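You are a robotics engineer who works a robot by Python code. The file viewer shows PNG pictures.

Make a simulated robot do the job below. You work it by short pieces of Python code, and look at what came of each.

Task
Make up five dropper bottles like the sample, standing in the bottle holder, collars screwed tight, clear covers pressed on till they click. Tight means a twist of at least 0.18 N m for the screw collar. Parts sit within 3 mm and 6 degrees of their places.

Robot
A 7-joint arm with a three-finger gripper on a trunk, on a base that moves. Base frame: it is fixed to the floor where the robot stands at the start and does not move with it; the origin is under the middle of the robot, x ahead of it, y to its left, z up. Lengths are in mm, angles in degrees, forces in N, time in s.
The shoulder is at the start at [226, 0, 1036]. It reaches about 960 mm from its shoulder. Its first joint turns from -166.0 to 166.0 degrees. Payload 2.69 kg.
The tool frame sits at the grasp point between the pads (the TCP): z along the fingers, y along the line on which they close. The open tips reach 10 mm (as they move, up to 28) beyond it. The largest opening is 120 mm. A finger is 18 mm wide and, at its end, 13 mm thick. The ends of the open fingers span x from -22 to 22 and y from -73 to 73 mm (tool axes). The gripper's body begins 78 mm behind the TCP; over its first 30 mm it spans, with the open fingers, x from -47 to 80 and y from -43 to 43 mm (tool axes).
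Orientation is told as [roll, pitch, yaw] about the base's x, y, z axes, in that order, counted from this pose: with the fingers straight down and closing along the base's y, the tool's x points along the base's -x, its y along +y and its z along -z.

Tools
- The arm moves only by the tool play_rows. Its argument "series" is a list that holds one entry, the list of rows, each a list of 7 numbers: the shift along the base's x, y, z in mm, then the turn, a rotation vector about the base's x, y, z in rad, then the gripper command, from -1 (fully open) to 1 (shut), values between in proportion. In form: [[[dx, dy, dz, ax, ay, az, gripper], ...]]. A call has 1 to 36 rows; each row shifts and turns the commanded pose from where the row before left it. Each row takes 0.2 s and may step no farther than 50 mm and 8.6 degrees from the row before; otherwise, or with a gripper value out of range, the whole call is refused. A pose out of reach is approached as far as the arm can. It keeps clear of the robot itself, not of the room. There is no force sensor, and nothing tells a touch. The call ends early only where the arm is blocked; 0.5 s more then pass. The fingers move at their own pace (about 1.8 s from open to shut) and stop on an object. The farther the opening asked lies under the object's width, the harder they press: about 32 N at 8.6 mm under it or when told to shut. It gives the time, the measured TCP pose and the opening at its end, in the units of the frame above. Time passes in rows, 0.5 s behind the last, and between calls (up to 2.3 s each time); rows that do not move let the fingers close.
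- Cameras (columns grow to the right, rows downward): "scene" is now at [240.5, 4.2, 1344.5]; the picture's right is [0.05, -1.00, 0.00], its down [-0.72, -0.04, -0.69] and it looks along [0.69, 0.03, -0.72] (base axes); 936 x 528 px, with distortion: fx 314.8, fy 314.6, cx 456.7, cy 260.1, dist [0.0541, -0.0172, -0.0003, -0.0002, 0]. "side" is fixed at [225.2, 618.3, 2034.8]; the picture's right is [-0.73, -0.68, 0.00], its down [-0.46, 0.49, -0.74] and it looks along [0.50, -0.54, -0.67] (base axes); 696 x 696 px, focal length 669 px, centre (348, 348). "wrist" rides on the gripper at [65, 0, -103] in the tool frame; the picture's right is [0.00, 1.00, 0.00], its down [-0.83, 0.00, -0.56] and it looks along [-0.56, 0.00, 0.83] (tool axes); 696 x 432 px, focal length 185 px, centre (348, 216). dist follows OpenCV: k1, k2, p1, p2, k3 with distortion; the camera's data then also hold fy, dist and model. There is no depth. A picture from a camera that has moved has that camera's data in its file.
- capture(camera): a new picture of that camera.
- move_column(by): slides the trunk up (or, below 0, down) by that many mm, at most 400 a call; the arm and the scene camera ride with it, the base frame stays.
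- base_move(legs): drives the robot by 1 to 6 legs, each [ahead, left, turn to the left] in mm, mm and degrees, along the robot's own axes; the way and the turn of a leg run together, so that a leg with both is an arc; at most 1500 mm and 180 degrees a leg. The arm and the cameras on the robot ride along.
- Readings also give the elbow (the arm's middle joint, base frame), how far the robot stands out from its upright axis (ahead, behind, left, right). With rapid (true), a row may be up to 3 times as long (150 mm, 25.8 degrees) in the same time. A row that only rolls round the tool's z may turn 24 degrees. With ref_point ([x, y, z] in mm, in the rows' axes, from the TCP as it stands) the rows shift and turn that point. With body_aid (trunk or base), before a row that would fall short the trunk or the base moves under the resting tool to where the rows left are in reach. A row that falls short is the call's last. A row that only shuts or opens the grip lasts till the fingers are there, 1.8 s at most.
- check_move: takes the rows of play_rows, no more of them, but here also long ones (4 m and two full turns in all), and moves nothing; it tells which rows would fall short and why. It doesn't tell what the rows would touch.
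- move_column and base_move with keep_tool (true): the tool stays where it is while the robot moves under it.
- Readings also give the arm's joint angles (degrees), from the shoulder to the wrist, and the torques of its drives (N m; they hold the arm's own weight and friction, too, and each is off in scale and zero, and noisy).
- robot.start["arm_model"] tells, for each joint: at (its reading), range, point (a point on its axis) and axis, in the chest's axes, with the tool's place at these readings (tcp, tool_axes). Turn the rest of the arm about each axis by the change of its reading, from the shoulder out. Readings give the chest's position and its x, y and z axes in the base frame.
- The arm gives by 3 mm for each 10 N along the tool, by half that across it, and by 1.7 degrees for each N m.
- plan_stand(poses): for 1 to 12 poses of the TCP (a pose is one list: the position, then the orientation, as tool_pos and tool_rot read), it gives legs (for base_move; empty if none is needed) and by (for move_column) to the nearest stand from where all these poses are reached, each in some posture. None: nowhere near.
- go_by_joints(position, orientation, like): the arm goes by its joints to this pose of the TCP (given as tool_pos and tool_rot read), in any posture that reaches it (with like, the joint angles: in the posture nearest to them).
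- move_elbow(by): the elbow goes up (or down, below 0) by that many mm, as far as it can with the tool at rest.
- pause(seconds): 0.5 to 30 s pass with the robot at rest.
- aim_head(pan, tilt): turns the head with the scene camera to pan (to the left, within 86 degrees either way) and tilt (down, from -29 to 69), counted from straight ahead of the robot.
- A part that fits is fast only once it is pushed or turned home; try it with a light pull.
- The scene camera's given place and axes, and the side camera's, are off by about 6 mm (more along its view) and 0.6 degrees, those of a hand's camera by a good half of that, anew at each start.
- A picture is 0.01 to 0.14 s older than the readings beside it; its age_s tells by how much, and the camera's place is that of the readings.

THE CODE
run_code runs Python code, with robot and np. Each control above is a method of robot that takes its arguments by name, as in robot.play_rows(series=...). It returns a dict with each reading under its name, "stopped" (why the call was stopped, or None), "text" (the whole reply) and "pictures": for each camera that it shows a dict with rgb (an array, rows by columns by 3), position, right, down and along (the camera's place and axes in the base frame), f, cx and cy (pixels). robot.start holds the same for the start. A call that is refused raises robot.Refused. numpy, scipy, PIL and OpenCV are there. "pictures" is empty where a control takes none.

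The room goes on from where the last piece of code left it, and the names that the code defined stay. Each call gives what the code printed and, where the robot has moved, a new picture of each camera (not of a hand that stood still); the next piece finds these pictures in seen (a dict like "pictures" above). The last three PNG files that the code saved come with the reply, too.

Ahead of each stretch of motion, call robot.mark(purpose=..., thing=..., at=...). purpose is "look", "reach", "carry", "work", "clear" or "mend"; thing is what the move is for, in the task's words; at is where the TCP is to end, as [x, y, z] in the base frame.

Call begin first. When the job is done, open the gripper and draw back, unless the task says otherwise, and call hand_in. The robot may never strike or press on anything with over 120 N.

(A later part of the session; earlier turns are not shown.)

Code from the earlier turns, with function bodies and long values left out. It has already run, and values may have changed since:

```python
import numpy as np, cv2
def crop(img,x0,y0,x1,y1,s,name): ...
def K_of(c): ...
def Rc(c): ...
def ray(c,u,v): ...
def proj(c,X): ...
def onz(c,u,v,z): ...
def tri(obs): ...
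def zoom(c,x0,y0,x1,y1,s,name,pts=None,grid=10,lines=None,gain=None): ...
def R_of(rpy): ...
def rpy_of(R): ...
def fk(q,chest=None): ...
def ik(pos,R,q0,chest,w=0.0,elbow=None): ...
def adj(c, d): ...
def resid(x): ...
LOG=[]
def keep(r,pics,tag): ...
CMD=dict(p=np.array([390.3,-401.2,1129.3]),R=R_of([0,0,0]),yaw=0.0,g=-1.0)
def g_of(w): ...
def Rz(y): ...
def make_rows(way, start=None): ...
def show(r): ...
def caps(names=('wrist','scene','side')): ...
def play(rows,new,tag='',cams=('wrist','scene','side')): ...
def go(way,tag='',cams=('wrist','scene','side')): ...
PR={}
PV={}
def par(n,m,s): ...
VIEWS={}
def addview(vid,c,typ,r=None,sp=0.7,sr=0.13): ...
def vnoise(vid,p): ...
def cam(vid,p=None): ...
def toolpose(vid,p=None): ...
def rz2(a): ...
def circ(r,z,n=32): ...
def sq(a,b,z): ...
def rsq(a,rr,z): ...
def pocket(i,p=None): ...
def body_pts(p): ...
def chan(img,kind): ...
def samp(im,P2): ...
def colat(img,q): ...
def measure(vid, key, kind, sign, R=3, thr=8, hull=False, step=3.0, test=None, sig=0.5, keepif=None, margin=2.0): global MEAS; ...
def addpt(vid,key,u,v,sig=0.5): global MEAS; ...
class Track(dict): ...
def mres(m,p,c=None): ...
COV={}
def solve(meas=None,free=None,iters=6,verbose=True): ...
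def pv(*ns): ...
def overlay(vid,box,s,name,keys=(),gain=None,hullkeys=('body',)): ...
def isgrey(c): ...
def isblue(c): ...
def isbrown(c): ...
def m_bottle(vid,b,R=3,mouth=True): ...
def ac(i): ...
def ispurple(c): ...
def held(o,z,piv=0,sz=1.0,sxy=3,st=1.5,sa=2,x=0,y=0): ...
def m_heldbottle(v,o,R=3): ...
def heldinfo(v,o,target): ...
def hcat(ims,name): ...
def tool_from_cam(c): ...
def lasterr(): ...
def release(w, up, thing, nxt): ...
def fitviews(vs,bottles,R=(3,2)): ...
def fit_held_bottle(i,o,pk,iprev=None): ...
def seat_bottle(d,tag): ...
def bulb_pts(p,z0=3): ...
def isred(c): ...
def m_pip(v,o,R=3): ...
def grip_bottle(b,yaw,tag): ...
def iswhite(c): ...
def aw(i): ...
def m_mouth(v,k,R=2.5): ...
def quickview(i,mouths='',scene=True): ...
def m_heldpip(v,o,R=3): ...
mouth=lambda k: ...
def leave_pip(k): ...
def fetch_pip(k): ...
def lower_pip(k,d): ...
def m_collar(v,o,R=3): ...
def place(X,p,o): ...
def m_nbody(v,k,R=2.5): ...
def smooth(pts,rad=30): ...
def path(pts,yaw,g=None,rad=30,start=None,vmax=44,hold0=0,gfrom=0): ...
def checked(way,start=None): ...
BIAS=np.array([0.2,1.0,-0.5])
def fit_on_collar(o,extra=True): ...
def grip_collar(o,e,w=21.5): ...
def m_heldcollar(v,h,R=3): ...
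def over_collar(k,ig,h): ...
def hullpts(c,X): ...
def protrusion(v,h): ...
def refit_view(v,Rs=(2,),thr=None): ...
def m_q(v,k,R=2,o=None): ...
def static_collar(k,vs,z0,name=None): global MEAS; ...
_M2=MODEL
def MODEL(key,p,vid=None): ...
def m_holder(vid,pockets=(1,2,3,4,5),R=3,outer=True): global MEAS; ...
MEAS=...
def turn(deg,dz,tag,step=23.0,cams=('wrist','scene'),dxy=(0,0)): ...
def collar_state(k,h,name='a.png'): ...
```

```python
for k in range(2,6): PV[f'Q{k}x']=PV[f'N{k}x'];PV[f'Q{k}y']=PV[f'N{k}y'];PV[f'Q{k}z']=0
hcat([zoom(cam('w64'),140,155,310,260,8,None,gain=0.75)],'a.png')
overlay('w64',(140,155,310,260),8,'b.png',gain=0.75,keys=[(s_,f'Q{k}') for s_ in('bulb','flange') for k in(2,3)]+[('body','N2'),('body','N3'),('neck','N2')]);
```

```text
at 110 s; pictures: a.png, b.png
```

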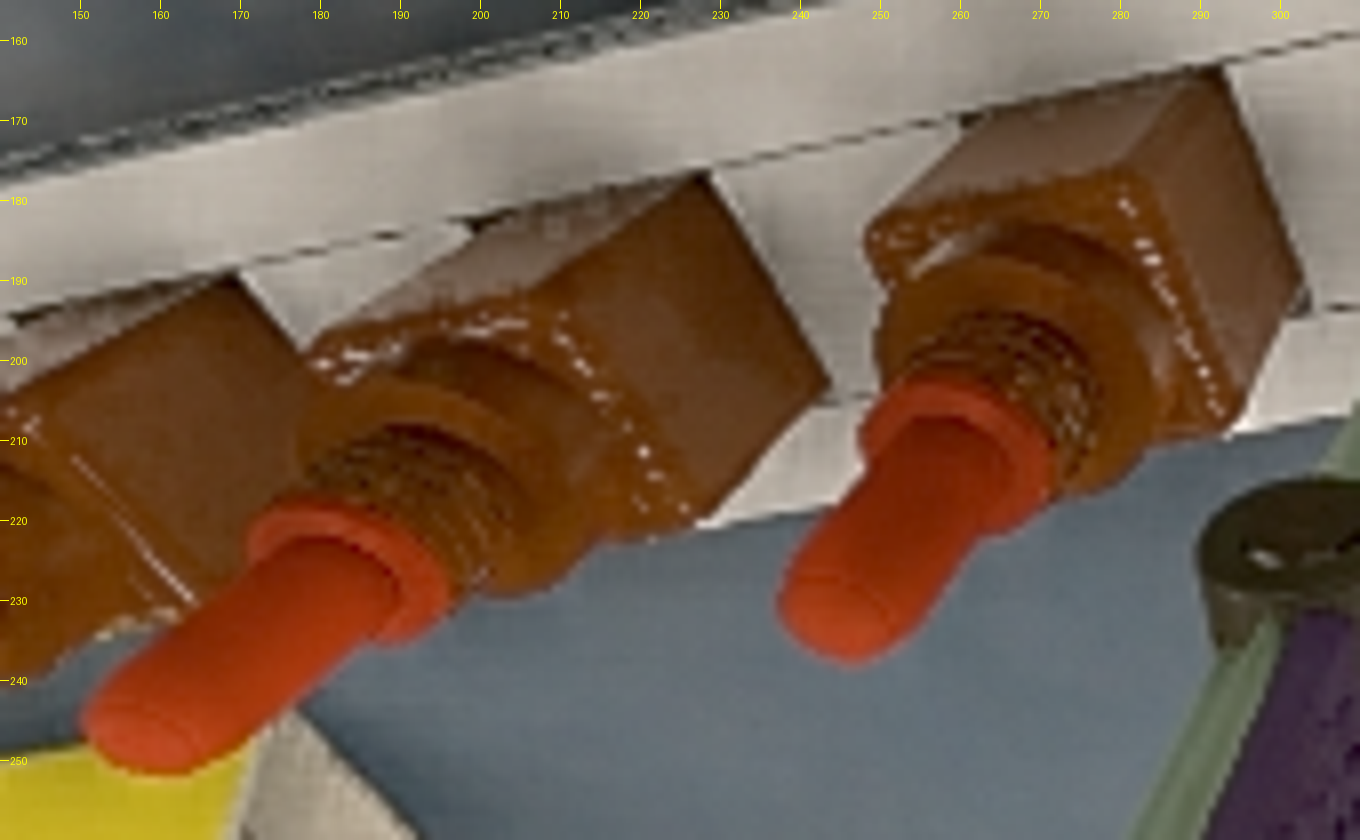

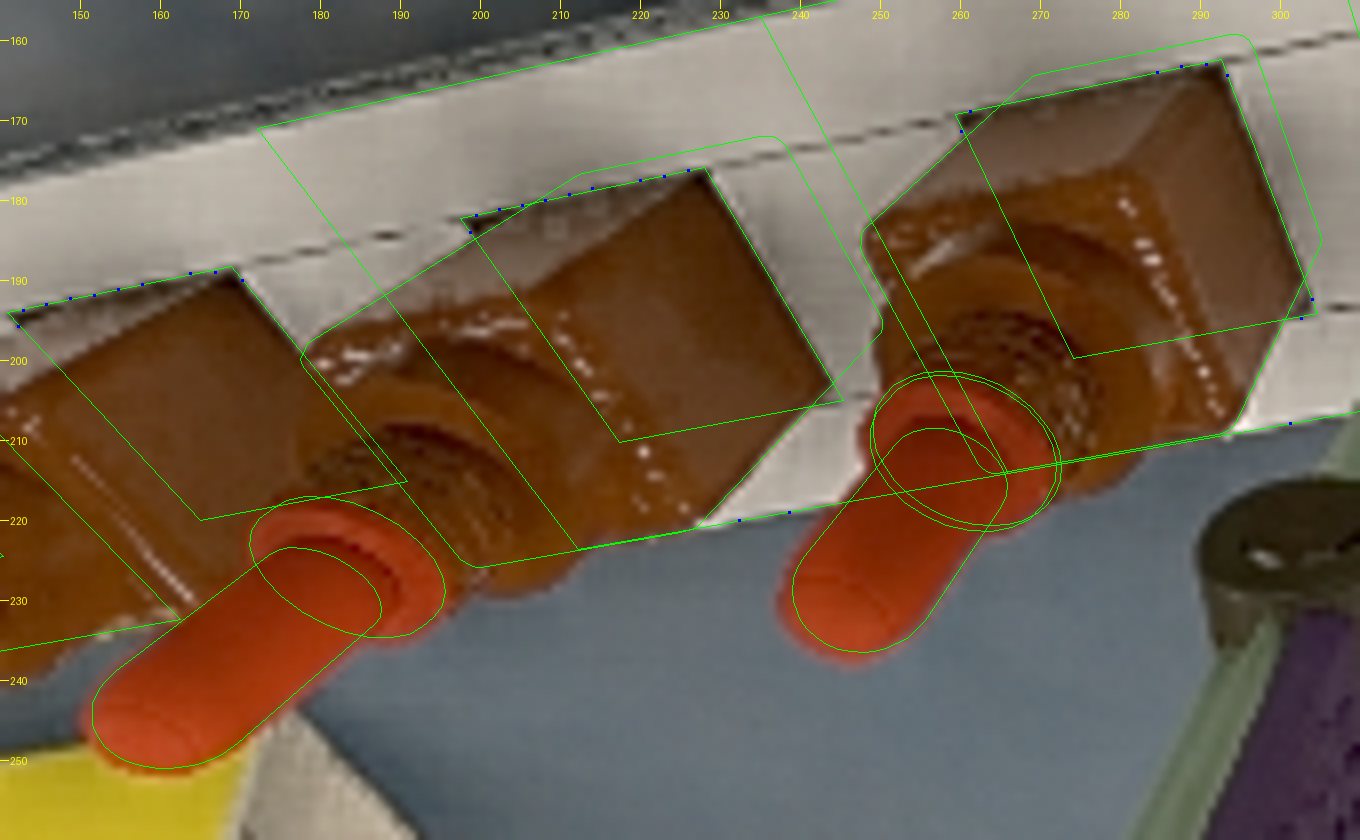

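```python
def regrip(deg,tag,w=21.5,dxy=(0,0),dz=0.0):
    n=int(np.ceil(deg/23.9)); go_,gc=g_of(37),g_of(w)
    rows=[[0,0,0,0,0,0,go_]]
    m=0
    if any(dxy) or dz: rows.append([dxy[0],dxy[1],dz,0,0,float(np.radians(8)),go_]); m=8; n=int(np.ceil((deg-8)/23.9))
    rows+=[[0,0,0,0,0,float(np.radians((deg-m)/n)),go_] for _ in range(n)]+[[0,0,0,0,0,0,gc]]
    new=dict(p=CMD['p']+[dxy[0],dxy[1],dz],yaw=CMD['yaw']+deg,g=gc); new['R']=Rz(new['yaw'])
    r=play([[float(a) for a in r_] for r_ in rows],new,tag,cams=('wrist',)); lasterr(); return r
def refit_held(h,zexp=None):
    i=len(LOG)-1; v=aw(i); global MEAS
    MEAS=[m for m in MEAS if not(isinstance(m['key'][-1],str) and m['key'][-1].startswith(h))]
    held(h,PV[h+'z'] if zexp is None else zexp,piv=8,sz=0.8,st=0.5,sxy=1.5)
    for R_ in(3,2):
        measure(v,('kbody',h),'blue',1,R=R_,thr=8,hull=True,step=1.5,test=lambda ci,co:ci.min()>60 and (isblue(co) or isbrown(co)),keepif=lambda X,q,n:abs(n[1])>0.5)
        measure(v,('khole',h),'blue',-1,R=2,thr=8,step=1,test=lambda ci,co:co.min()>60,keepif=lambda X,q,n:n[1]<-0.2)
        solve([m for m in MEAS if m['key'][-1]==h],free={h+a for a in 'xyz'},iters=3,verbose=False)
    pv(*[h+a for a in 'xyz'])
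r=regrip(320,'regripK1a',dxy=(0.1,-0.7))
assert r['stopped'] is None and 24<r['opening']<29
refit_held('HK1',-30.4); protrusion(f'w{len(LOG)-1}','HK1')
r=turn(328,-3.0,'turnK1c')
collar_state(1,'HK1')
```

```text
# 65 regripK1a 17 rows
t 114.1 pos [614.0, 95.4, 990.8] rot [0.2, 0.0, -45.5] open 25.8 stopped None
  cmd [614.   94.8 990.2] 314 err [-0.   0.6  0.6] q [-114.0, 109.8, 60.7, 134.4, 55.7, 95.2, -161.5] tq [-0.33, 11.38, -6.65, -4.62, -0.08, 0.09, -0.11] elb [283.5, 233.8, 1173.7] trunk 0.0
  cam-err [-0.18  0.56 -0.73] rpy [ 2.200e-01  2.000e-02 -4.568e+01]
HK1x=0.02(0.32)  HK1y=0.54(0.15)  HK1z=-30.67(0.70)
   w65 collar bottom below mouth 7.86 -> above final 3.84 n 10 res 0.3
# 66 turnK1c 15 rows
t 117.6 pos [613.9, 96.0, 987.1] rot [-0.1, -0.2, -13.8] open 25.8 stopped None
  cmd [614.   94.8 987.2] -14 err [-0.1  1.2 -0.1] q [-108.4, 99.9, 58.2, 134.8, 59.7, 104.1, 160.9] tq [-0.28, 13.38, -7.02, -3.97, 0.54, 0.45, -0.08] elb [307.5, 260.0, 1114.0] trunk 0.0
  cam-err [ 1.35 -0.12 -0.71] rpy [ -0.09  -0.25 -13.89]
  tool-cmd [-0.    0.68 -0.5 ] sd z 0.32
  collar above final 3.39 xy off [-0.12  0.34]
   w66 collar bottom below mouth 11.13 -> above final 0.57 n 11 res 0.2
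at 118 s; pictures: scene, wrist, side, a.png
```

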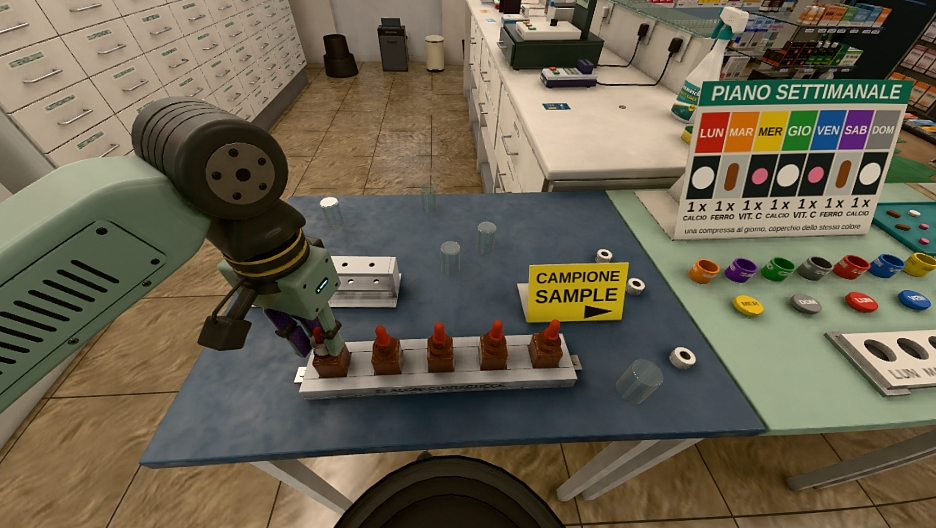

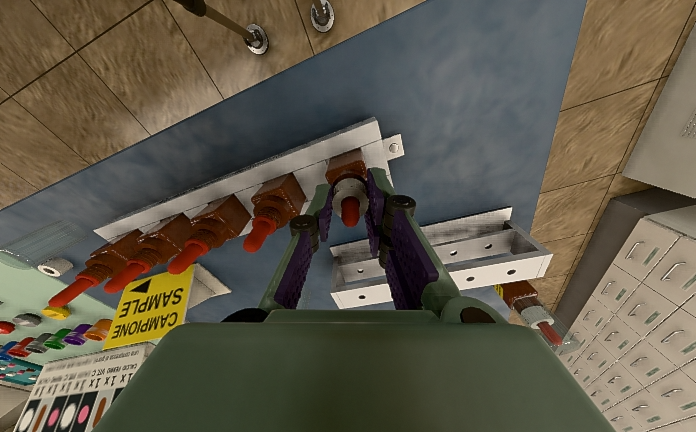

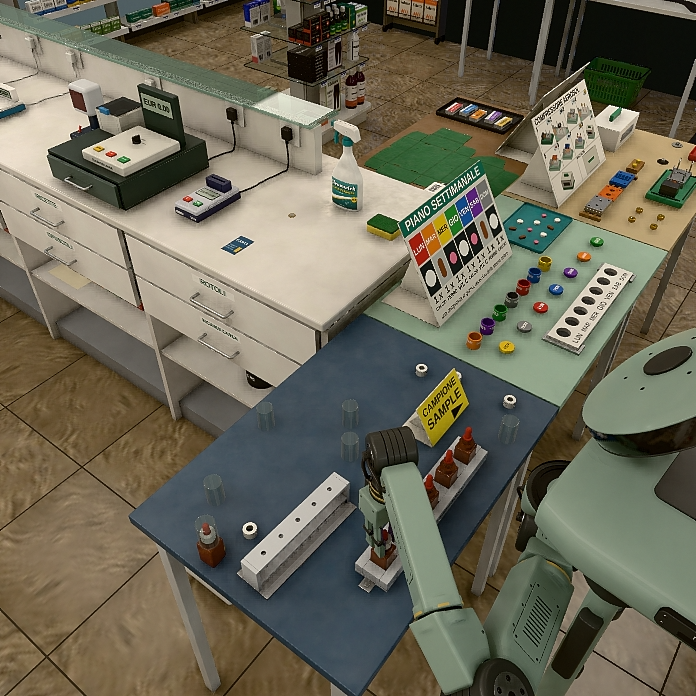

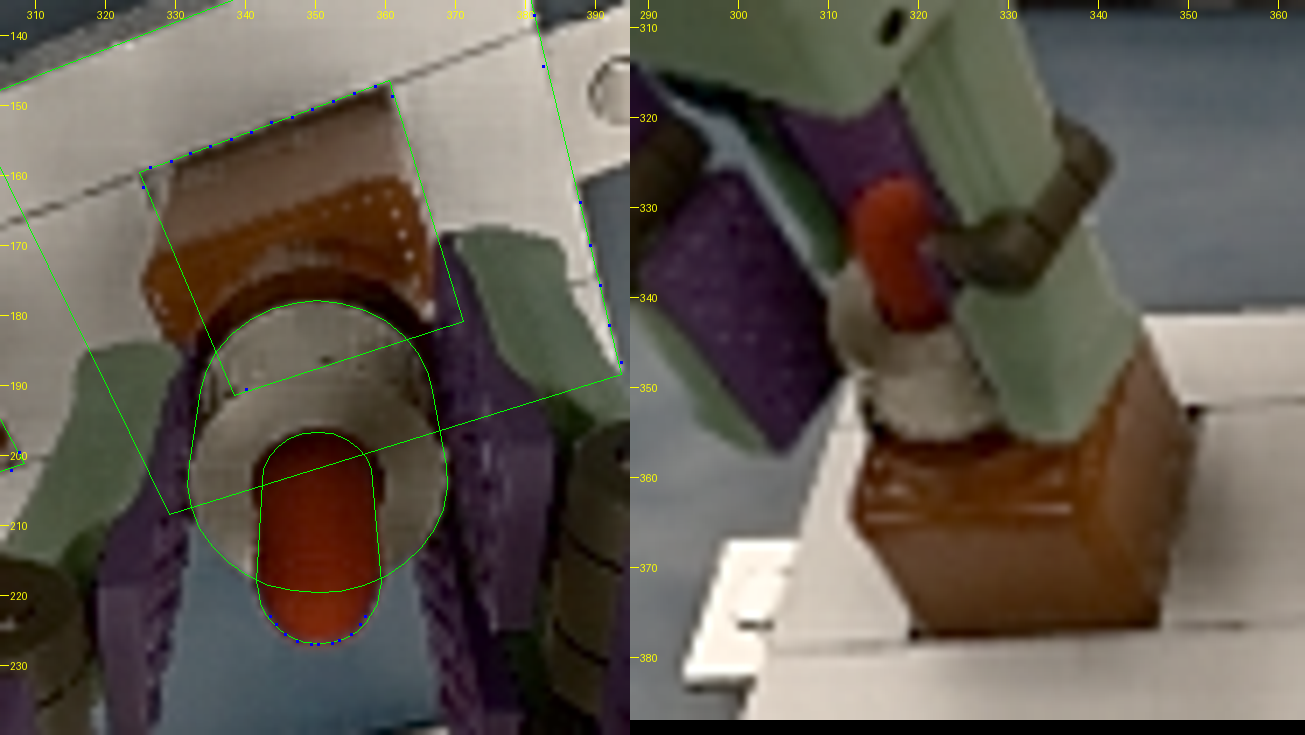

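```python
r=regrip(326,'regripK1b')
assert r['stopped'] is None and 24<r['opening']<29
refit_held('HK1',-30.7); protrusion(f'w{len(LOG)-1}','HK1')
tot=0
while tot<300:
    r=turn(80,-0.75,'turnK1d',step=20); tot+=80
    if abs(r['joint torques'][6]+0.14)>0.17 or r['stopped']: break
print('total',tot)
collar_state(1,'HK1')
```

```text
# 67 regripK1b 16 rows
t 122.3 pos [613.2, 95.9, 986.8] rot [0.1, 0.0, -47.7] open 25.8 stopped None
  cmd [614.   94.8 987.2] 312 err [-0.8  1.1 -0.4] q [-114.4, 110.0, 61.7, 134.9, 56.2, 94.3, -159.1] tq [-0.26, 10.84, -6.71, -5.24, 0.0, 0.17, -0.15] elb [280.0, 230.6, 1174.3] trunk 0.0
  cam-err [ 0.04  1.47 -0.39] rpy [  0.1   -0.1  -47.83]
HK1x=0.39(0.32)  HK1y=0.59(0.16)  HK1z=-30.77(0.70)
   w67 collar bottom below mouth 8.1 -> above final 3.6 n 4 res 1.07
# 68 turnK1d 4 rows
t 123.6 pos [614.5, 95.2, 985.5] rot [0.2, -0.1, -127.8] open 25.8 stopped None
  cmd [614.   94.8 986.4] 232 err [ 0.5  0.4 -1. ] q [-111.2, 104.7, 60.0, 134.6, 58.0, 99.4, -82.2] tq [-0.12, 12.01, -6.99, -4.95, 0.02, 0.21, -0.11] elb [293.3, 245.0, 1145.5] trunk 0.0
  cam-err [ 0.52  0.76 -1.31] rpy [ 2.2000e-01 -1.2000e-01 -1.2778e+02]
# 69 turnK1d 4 rows
t 124.8 pos [613.6, 93.9, 984.8] rot [0.1, 0.0, 152.1] open 25.8 stopped None
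  cmd [614.   94.8 985.7] 152 err [-0.4 -0.9 -0.9] q [-110.8, 103.9, 60.3, 135.1, 58.8, 99.8, -2.8] tq [-0.06, 12.23, -7.48, -5.12, 0.12, 0.04, -0.18] elb [296.4, 248.8, 1139.5] trunk 0.0
  cam-err [-0.39 -0.34  0.41] rpy [-7.000e-02 -1.000e-01  1.521e+02]
# 70 turnK1d 4 rows
t 126.1 pos [613.4, 94.2, 984.9] rot [-0.1, 0.2, 72.4] open 25.8 stopped None
  cmd [614.   94.8 985. ] 72 err [-0.6 -0.6 -0.1] q [-110.8, 103.9, 60.0, 134.8, 58.4, 99.8, 77.2] tq [0.33, 12.37, -7.49, -3.99, 0.26, 0.4, -0.16] elb [294.6, 248.6, 1140.8] trunk 0.0
  cam-err [ 0.84  0.83 -0.06] rpy [-0.13  0.27 72.25]
# 71 turnK1d 4 rows
t 127.6 pos [613.1, 95.2, 983.9] rot [0.1, 0.2, -7.6] open 25.8 stopped None
  cmd [614.   94.8 984.2] -8 err [-0.9  0.4 -0.3] q [-109.0, 101.3, 59.0, 134.9, 59.4, 102.8, 155.2] tq [-1.34, 12.12, -7.28, -4.77, 0.65, 0.41, 0.0] elb [305.3, 252.9, 1122.6] trunk 0.0
  cam-err [-0.32 -0.79 -0.8 ] rpy [ 0.05  0.17 -7.58]
total 320
  tool-cmd [ 0.01  0.13 -0.48] sd z 0.3
  collar above final 0.31 xy off [ 0.01 -0.06]
   w71 collar bottom below mouth 13.99 -> above final -2.29 n 10 res 0.27
at 128 s; pictures: scene, wrist, side, a.png
```

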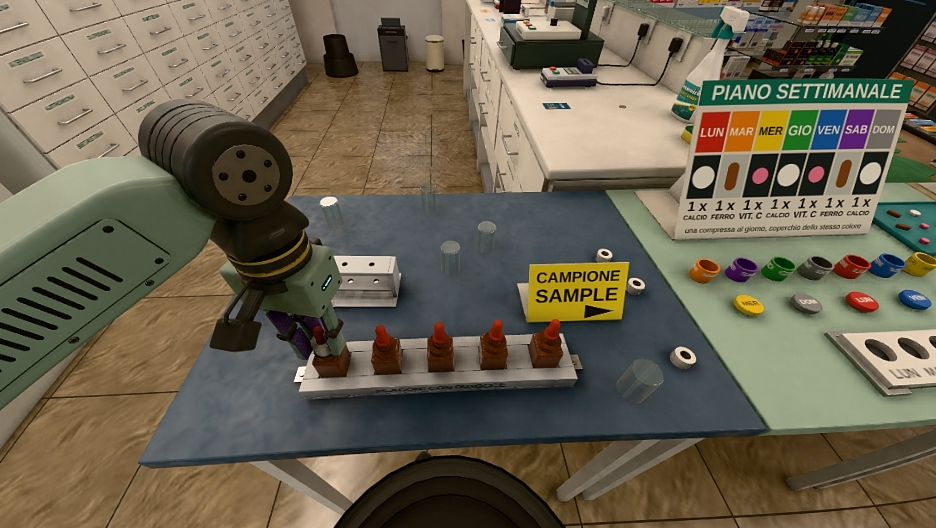

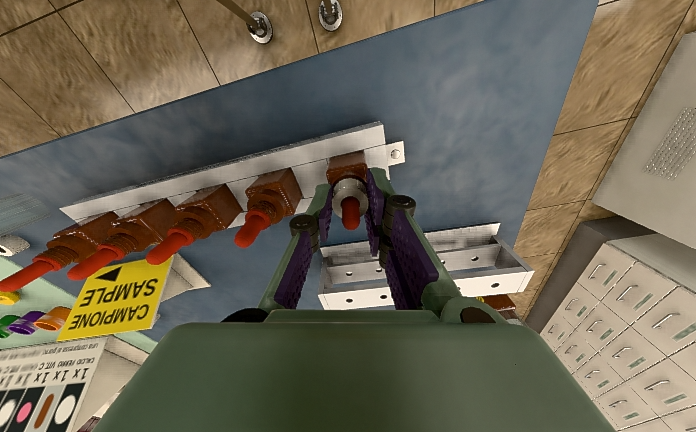

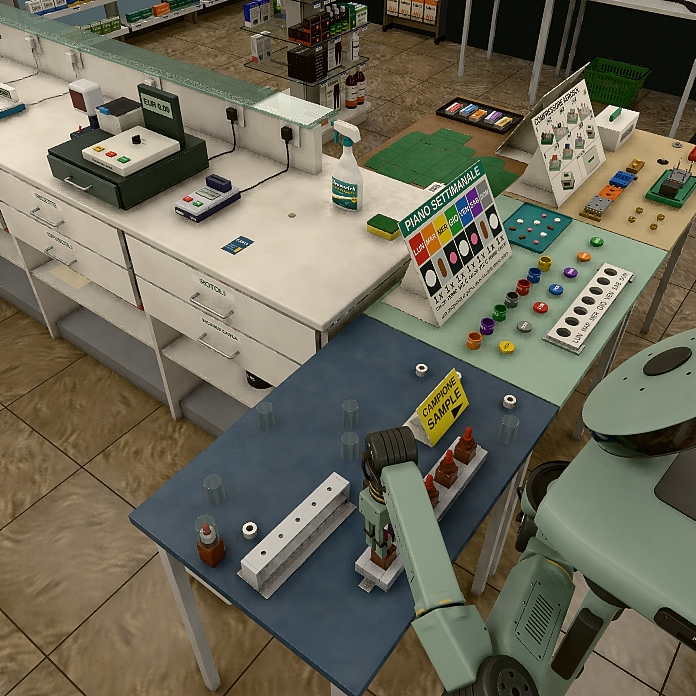

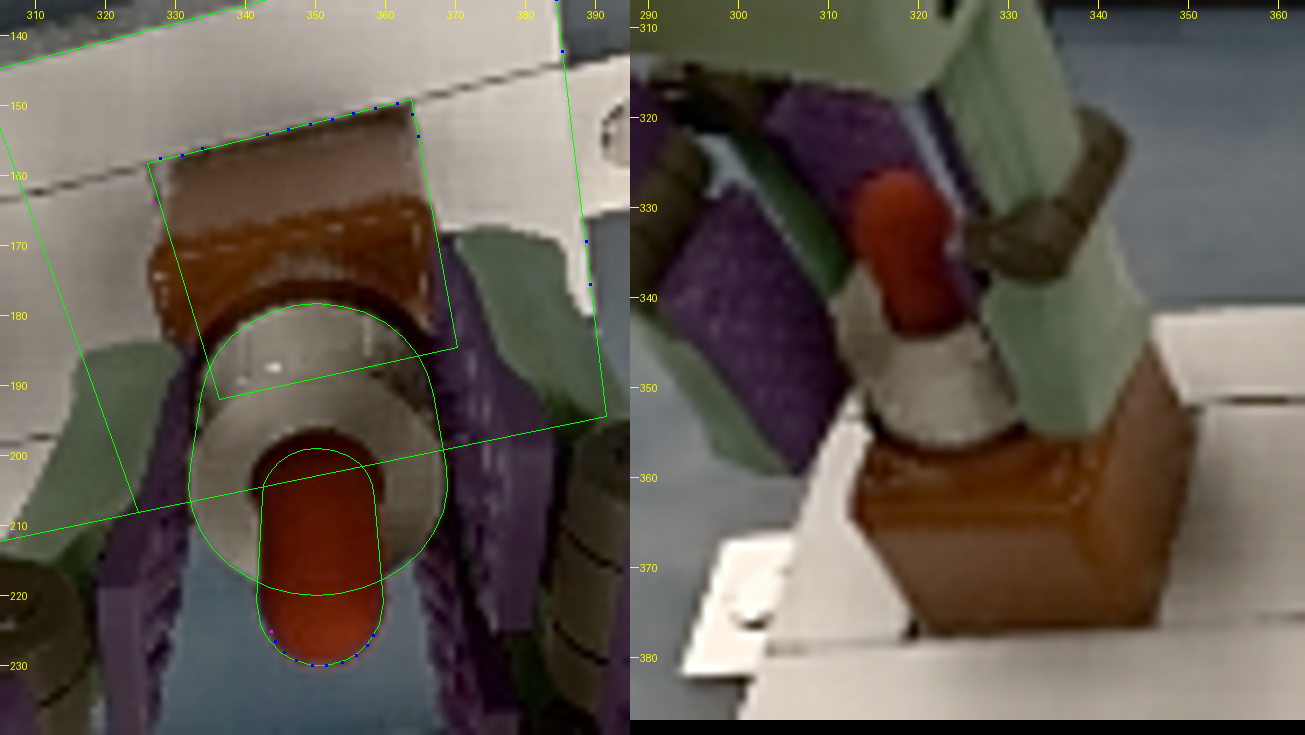

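```python
r=turn(14,0,'turnK1e',step=14)
print([LOG[i]['r']['joint torques'][6] for i in range(40,len(LOG))])
t=np.array([LOG[i]['r']['joint torques'][6] for i in range(0,62)]); print(t.mean(),t.std())
rr=robot.check_move(series=[[[0,0,0,0,0,float(np.radians(-8)),CMD['g']]]*4]); print(rr['text'])
```

```text
# 72 turnK1e 1 rows
t 128.2 pos [613.4, 95.3, 984.2] rot [-0.2, 0.1, -21.4] open 25.8 stopped None
  cmd [614.   94.8 984.2] -22 err [-0.6  0.5  0. ] q [-107.0, 98.0, 57.8, 134.8, 60.4, 106.0, 167.1] tq [0.32, 12.13, -6.86, -4.57, 0.56, 0.09, 0.01] elb [313.4, 264.2, 1104.8] trunk 0.0
  cam-err [ 0.54  0.2  -0.77] rpy [ -0.23   0.15 -21.44]
[-0.1, -0.14, -0.18, -0.07, -0.2, -0.2, -0.13, -0.06, -0.16, -0.22, -0.21, -0.19, -0.17, -0.21, -0.18, -0.2, -0.13, -0.14, -0.11, -0.17, -0.12, -0.11, -0.11, -0.06, -0.18, -0.11, -0.08, -0.15, -0.11, -0.18, -0.16, 0.0, 0.01]
-0.15322580645161288 0.0423797803868774
would fall short: row 2, 3, 4 (row 2: joint 6, 7 at its end (1 is at the shoulder); short by 1.0 mm and 6.0 degrees; another posture of the arm reaches the last pose; with body_aid the robot looks for a place from which the rows are in reach)
at 128 s; pictures: scene, wrist, side
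```

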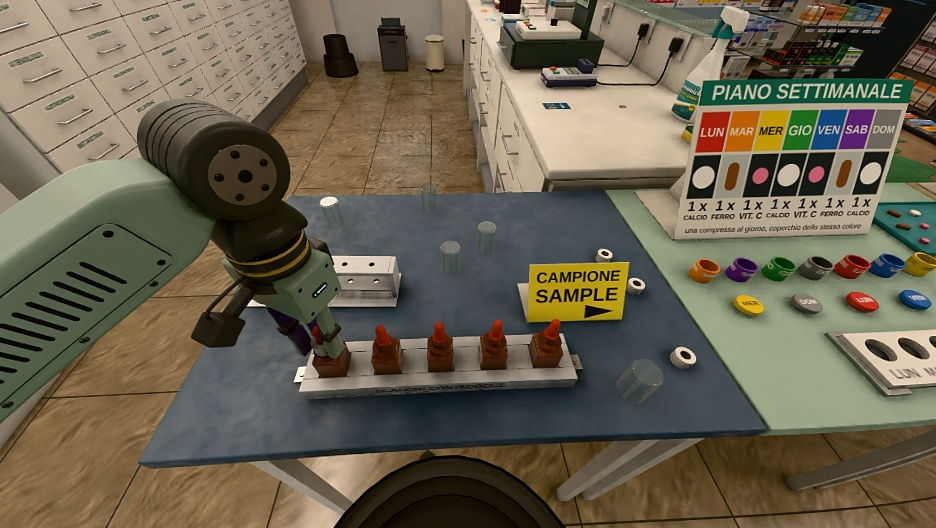

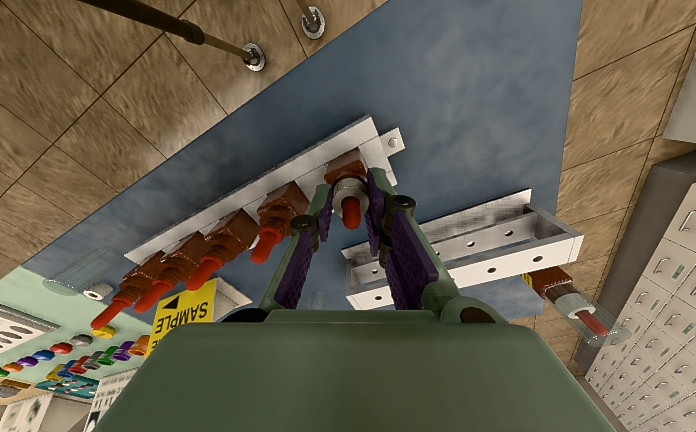

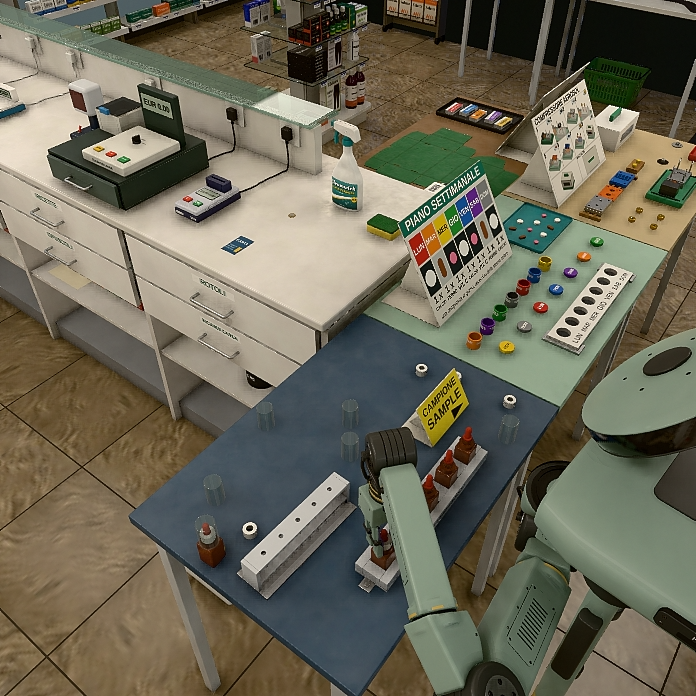

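```python
r=regrip(118,'regripK1c',w=17,dxy=(0.2,0.2))
assert r['stopped'] is None and 23<r['opening']<29
tot=0
while tot<100:
    r=turn(20,0,'turnK1f',step=20,cams=('wrist',)); tot+=20
    print('   twist',round(r['joint torques'][6]+0.153,2))
    if r['joint torques'][6]+0.153>0.33 or r['stopped']: break
hcat([zoom(LOG[i]['pics']['wrist'],320,150,380,240,6,None,gain=0.75) for i in(71,72,73,len(LOG)-1)],'a.png')
```

```text
# 73 regripK1c 8 rows
t 131.6 pos [615.1, 95.7, 984.7] rot [0.1, 0.1, 96.3] open 26.5 stopped None
  cmd [614.2  95.  984.2] 96 err [0.9 0.7 0.5] q [-114.2, 109.8, 62.0, 134.9, 56.2, 94.1, 56.9] tq [-0.37, 11.41, -6.63, -4.88, -0.02, 0.13, -0.18] elb [281.7, 230.9, 1172.8] trunk 0.0
  cam-err [ 0.66  0.34 -0.62] rpy [-6.000e-02  1.900e-01  9.622e+01]
# 74 turnK1f 1 rows
t 132.3 pos [614.5, 95.2, 984.6] rot [-0.1, 0.2, 77.0] open 26.0 stopped None
  cmd [614.2  95.  984.2] 76 err [0.3 0.2 0.4] q [-111.6, 105.2, 60.6, 134.9, 57.9, 98.5, 73.3] tq [-0.17, 11.75, -7.09, -4.72, 0.5, 0.49, 0.3] elb [290.6, 246.3, 1145.3] trunk 0.0
  cam-err [-0.68 -0.17 -0.54] rpy [-0.16  0.3  77.09]
   twist 0.45
at 132 s; pictures: scene, wrist, side, a.png
```

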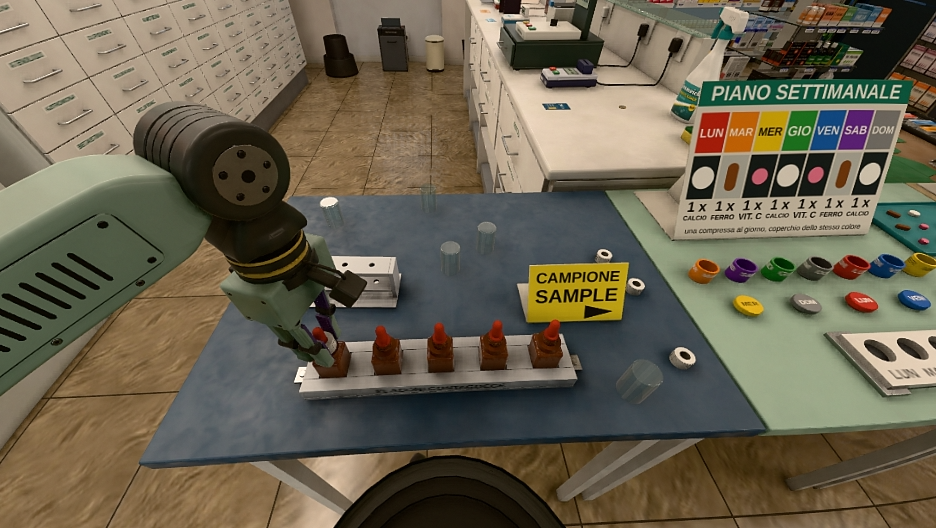

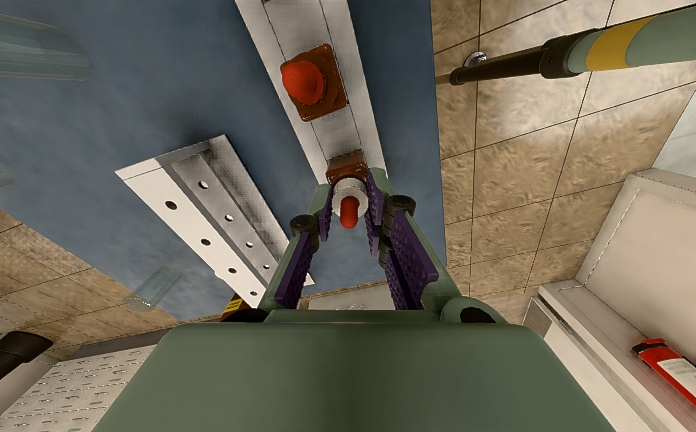

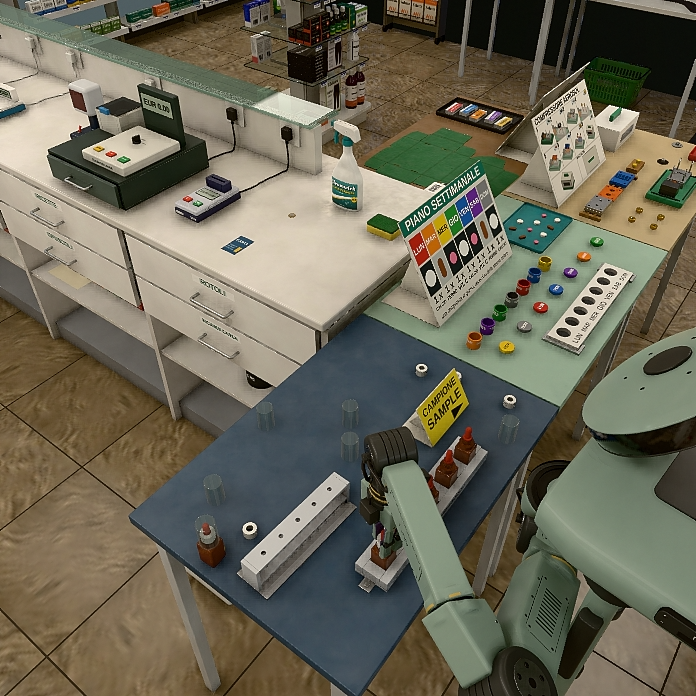

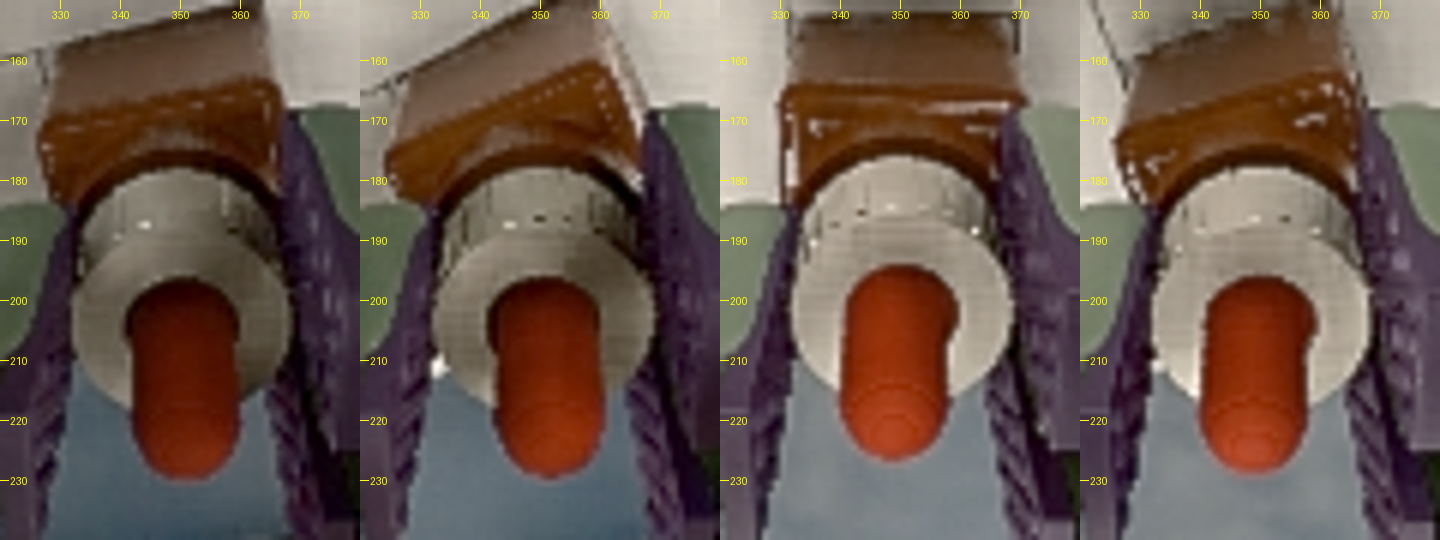

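```python
def path(pts,yaw,g=None,rad=30,start=None,vmax=44,hold0=0,hold1=0,gfrom=0,z0=None,z1=None):
    # the hand turns between arc lengths z0 and (end - z1)
    st=start or CMD; Q=smooth([st['p']]+list(pts),rad); s=np.r_[0,np.cumsum(np.linalg.norm(np.diff(Q,axis=0),axis=1))]
    L=s[-1]; a=z0 or 0; b=L-(z1 or 0); dy=yaw-st['yaw']
    n0=int(np.ceil(a/40)); n1=int(np.ceil((L-b)/32)); nm=max(int(np.ceil(abs(dy)/8.4)),int(np.ceil((b-a)/vmax)),1)
    t=np.r_[np.linspace(0,a,n0+1)[1:],np.linspace(a,b,nm+1)[1:],b+(L-b)*(1-(1-np.linspace(0,1,n1+1)[1:])**1.3)]
    f=np.r_[np.zeros(n0),np.linspace(0,1,nm+1)[1:],np.ones(n1)]
    return [([np.interp(t[k],s,Q[:,j]) for j in range(3)],st['yaw']+dy*f[k],g if k>=gfrom else None,1) for k in range(len(t))]
def reach_collar(o,yaw,via=()):
    x,y,z=CMD['p']
    robot.mark(purpose="clear",thing="screw collar",at=[x,y,1030])
    go([([x,y,z],None,g_of(44),1),([x,y,z+20],None,None,1),([x,y,1030],None,None,1)],'rel'+o); lasterr()
    kx,ky=PV[o+'x']-BIAS[0],PV[o+'y']-BIAS[1]
    robot.mark(purpose="reach",thing="screw collar",at=[kx,ky,911])
    way=path(list(via)+[[kx,ky,1028],[kx,ky,938]],yaw,None,rad=25,z1=62)
    assert checked(way)
    go(way,'above'+o); lasterr()
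    return fit_on_collar(o)
BIAS=np.array([0.0,0.8,-0.3])
e=reach_collar('KB',183)
irel=len(LOG)-2; v=aw(irel); ac(irel)
for u in(v,f'c{irel}'): m_holder(u,R=2)
solve([m for m in MEAS if m['vid'] in(v,f'c{irel}')],free={f'{u}_{j}' for j in range(6) for u in(v,f'c{irel}')},iters=3,verbose=False)
ac(irel+1); m_holder(f'c{irel+1}',R=2)
static_collar(1,[v,f'c{irel+1}'],69.7)
```

```text
# 75 relKB 3 rows
t 134.4 pos [614.9, 96.1, 1030.7] rot [-0.1, 0.1, 76.3] open 43.8 stopped None
  cmd [ 614.2   95.  1030. ] 76 err [0.7 1.1 0.7] q [-111.1, 108.4, 55.3, 130.1, 53.0, 102.1, 75.0] tq [-0.55, 11.27, -7.01, -5.17, -0.09, 0.25, -0.17] elb [299.8, 237.5, 1168.6] trunk 0.0
  cam-err [ 1.87  0.63 -0.33] rpy [-1.500e-01 -6.000e-02  7.627e+01]
15 rows: every row is in reach
# 76 aboveKB 15 rows
t 137.9 pos [845.1, 220.0, 937.5] rot [0.0, 0.2, -176.7] open 43.8 stopped None
  cmd [847.2 219.2 938. ] 183.0 err [-2.1  0.8 -0.5] q [-79.7, 107.9, 88.0, 88.6, 72.3, 92.2, -12.6] tq [-0.85, 18.78, -9.5, -3.09, 0.06, 0.04, -0.26] elb [485.9, 243.9, 1146.5] trunk 0.0
  cam-err [-1.6   1.95 -0.07] rpy [-1.1000e-01  1.5000e-01 -1.7683e+02]
  tool-cmd [-1.28  2.23 -0.77]
T1 above base 69.62 sd 0.58 xy off -0.63 -0.97
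at 138 s; pictures: scene, wrist, side, a.png
```

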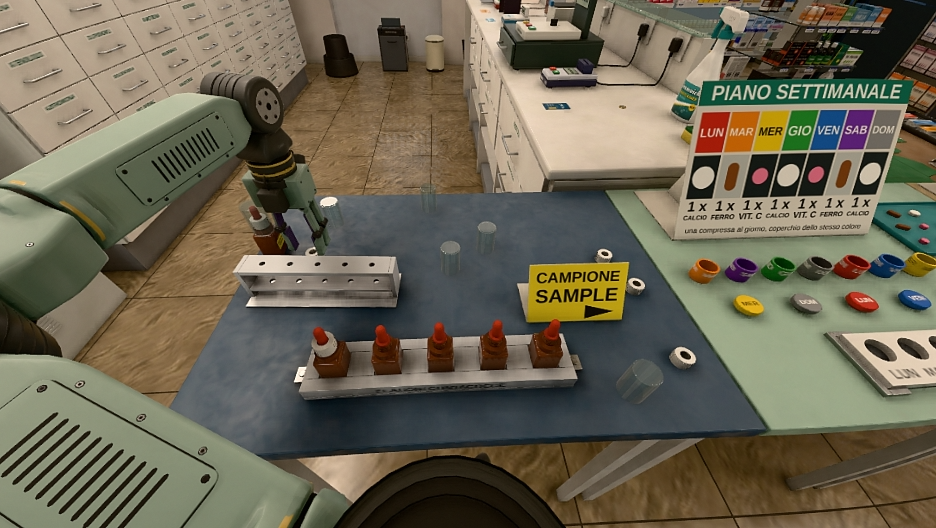

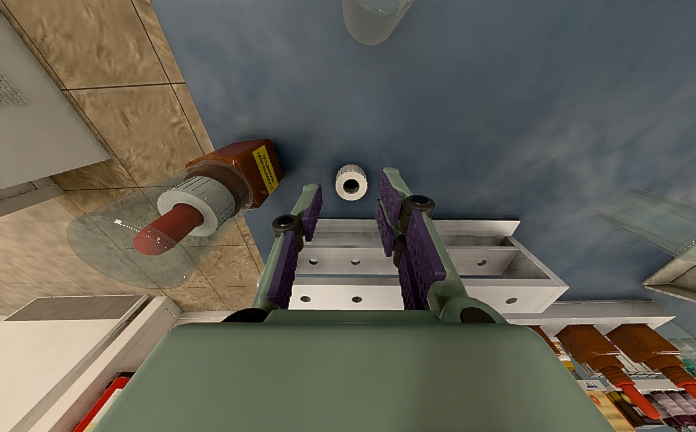

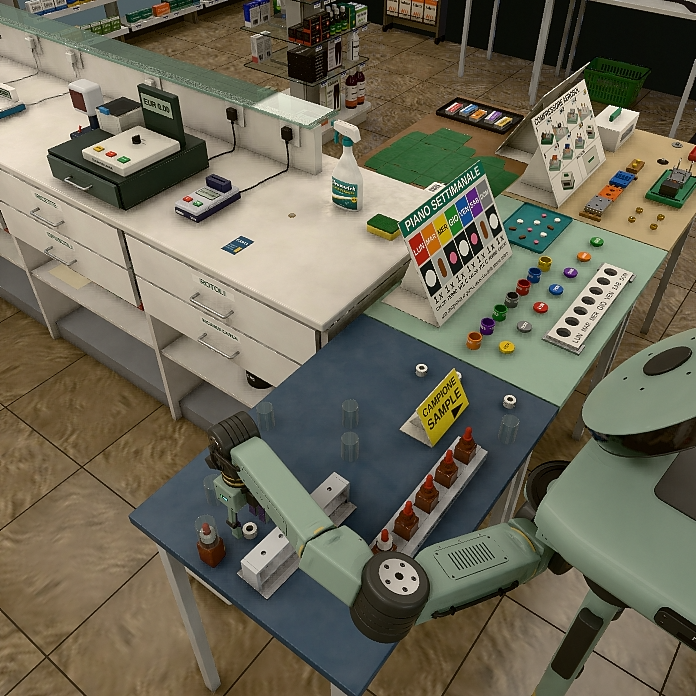

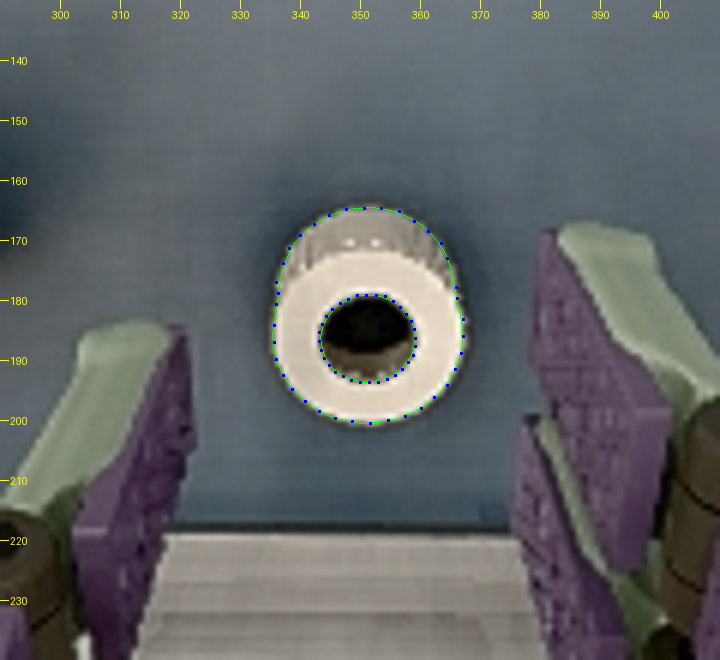

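```python
def over_collar(k,ig,h):
    i=len(LOG)-1; vg=aw(ig); v=aw(i); ac(i)
    for R_ in(3,2):
        m_holder(v,R=R_); m_holder(f'c{i}',R=R_)
        measure(v,('body',f'N{k}'),'rb',1,R=R_,thr=10,hull=True,test=lambda ci,co:isbrown(ci) and (iswhite(co) or isblue(co)),sig=0.8,keepif=lambda X,q,n:X[2]>PV['zt']+52)
        solve([m for m in MEAS if m['vid'] in(v,f'c{i}')],free={f'{u}_{j}' for j in range(6) for u in(v,f'c{i}')},iters=3,verbose=False)
    held(h,-31.8,piv=8,sz=0.7,st=1.0,sxy=2)
    for R_ in(3,2):
        m_heldcollar(vg,h,R_); m_heldcollar(v,h,R_); solve([m for m in MEAS if m['key'][-1]==h],free={h+a for a in 'xyzuv'},iters=3,verbose=False)
    pv(*[h+a for a in 'xyzuv']); print('  tool-cmd',np.round(toolpose(v)[0]-CMD['p'],2)); pv(*[f'{v}_{j}' for j in range(3)])
    A=heldinfo(v,h,mouth(k))
    c=cam(f'c{i}'); q=proj(c,mouth(k))[0]
    hcat([overlay(v,(305,125,395,235),7,None,gain=0.75,keys=[('neck',f'N{k}')]),zoom(c,q[0]-40,q[1]-65,q[0]+40,q[1]+45,7,None,lines=[hullpts(c,MODEL(('kbody',h),PV,v)),hullpts(c,MODEL(('bulb',f'Q{k}'),PV,v))],gain=0.75)],'a.png')
    return mouth(k)-A[0]
for k in range(1,6): PV[f'Q{k}x']=PV[f'N{k}x'];PV[f'Q{k}y']=PV[f'N{k}y'];PV[f'Q{k}z']=0
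def carry_collar(o,e,k,yaw,zup=1042,via=()):
    kx,ky=grip_collar(o,e,w=17); ig=len(LOG)-1
    px,py=PV[f'N{k}x']-0.2,PV[f'N{k}y']-0.3
    robot.mark(purpose="carry",thing="screw collar",at=[px,py,992])
    u=np.array([px-kx,py-ky]); u/=np.linalg.norm(u)
    way=path([[kx,ky,1012]]+(list(via) or [[kx+50*u[0],ky+50*u[1],zup]])+[[px-25*u[0],py-25*u[1],zup],[px,py,1032]],yaw,None,rad=25,z0=75,z1=10)
    assert checked(way)
    go(way,f'overK{k}'); lasterr()
    return over_collar(k,ig,f'HK{k}')
d=carry_collar('KB',e,2,301)
```

```text
# 77 gripKB 3 rows
t 139.3 pos [847.5, 219.3, 910.8] rot [0.0, 0.2, -176.7] open 25.9 stopped None
  cmd [848.4 217.7 911.2] 183.0 err [-0.9  1.6 -0.4] q [-79.7, 106.1, 89.8, 89.9, 74.1, 90.1, -13.4] tq [-0.18, 18.88, -9.65, -2.72, -0.03, 0.1, -0.13] elb [486.2, 251.4, 1134.8] trunk 0.0
  cam-err [-1.    2.69 -1.01] rpy [-2.1000e-01  1.5000e-01 -1.7686e+02]
18 rows: every row is in reach
# 78 overK2 18 rows
t 143.4 pos [621.3, 20.4, 1031.4] rot [0.1, 0.1, -59.1] open 25.9 stopped None
  cmd [ 621.5   19.8 1032. ] 301.0 err [-0.2  0.6 -0.6] q [-102.1, 110.5, 51.2, 134.6, 47.9, 99.8, -164.5] tq [0.0, 10.44, -6.22, -6.16, -0.09, 0.27, -0.08] elb [348.5, 241.9, 1181.7] trunk 0.0
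  cam-err [-0.52  0.76 -1.94] rpy [ 6.000e-02 -5.000e-02 -5.898e+01]
HK2x=-0.44(0.24)  HK2y=0.55(0.12)  HK2z=-31.25(0.42)  HK2u=0.07(0.75)  HK2v=-0.36(0.61)
  tool-cmd [-0.53  1.48 -1.28]
w78_0=-0.01(0.17)  w78_1=0.73(0.22)  w78_2=0.66(0.36)
base [621.25  21.92 999.47] tilt dx,dy deg [-0.32  0.27] yaw -58.97 target-base [  0.41  -1.81 -34.92]
at 143 s; pictures: scene, wrist, side, a.png
```

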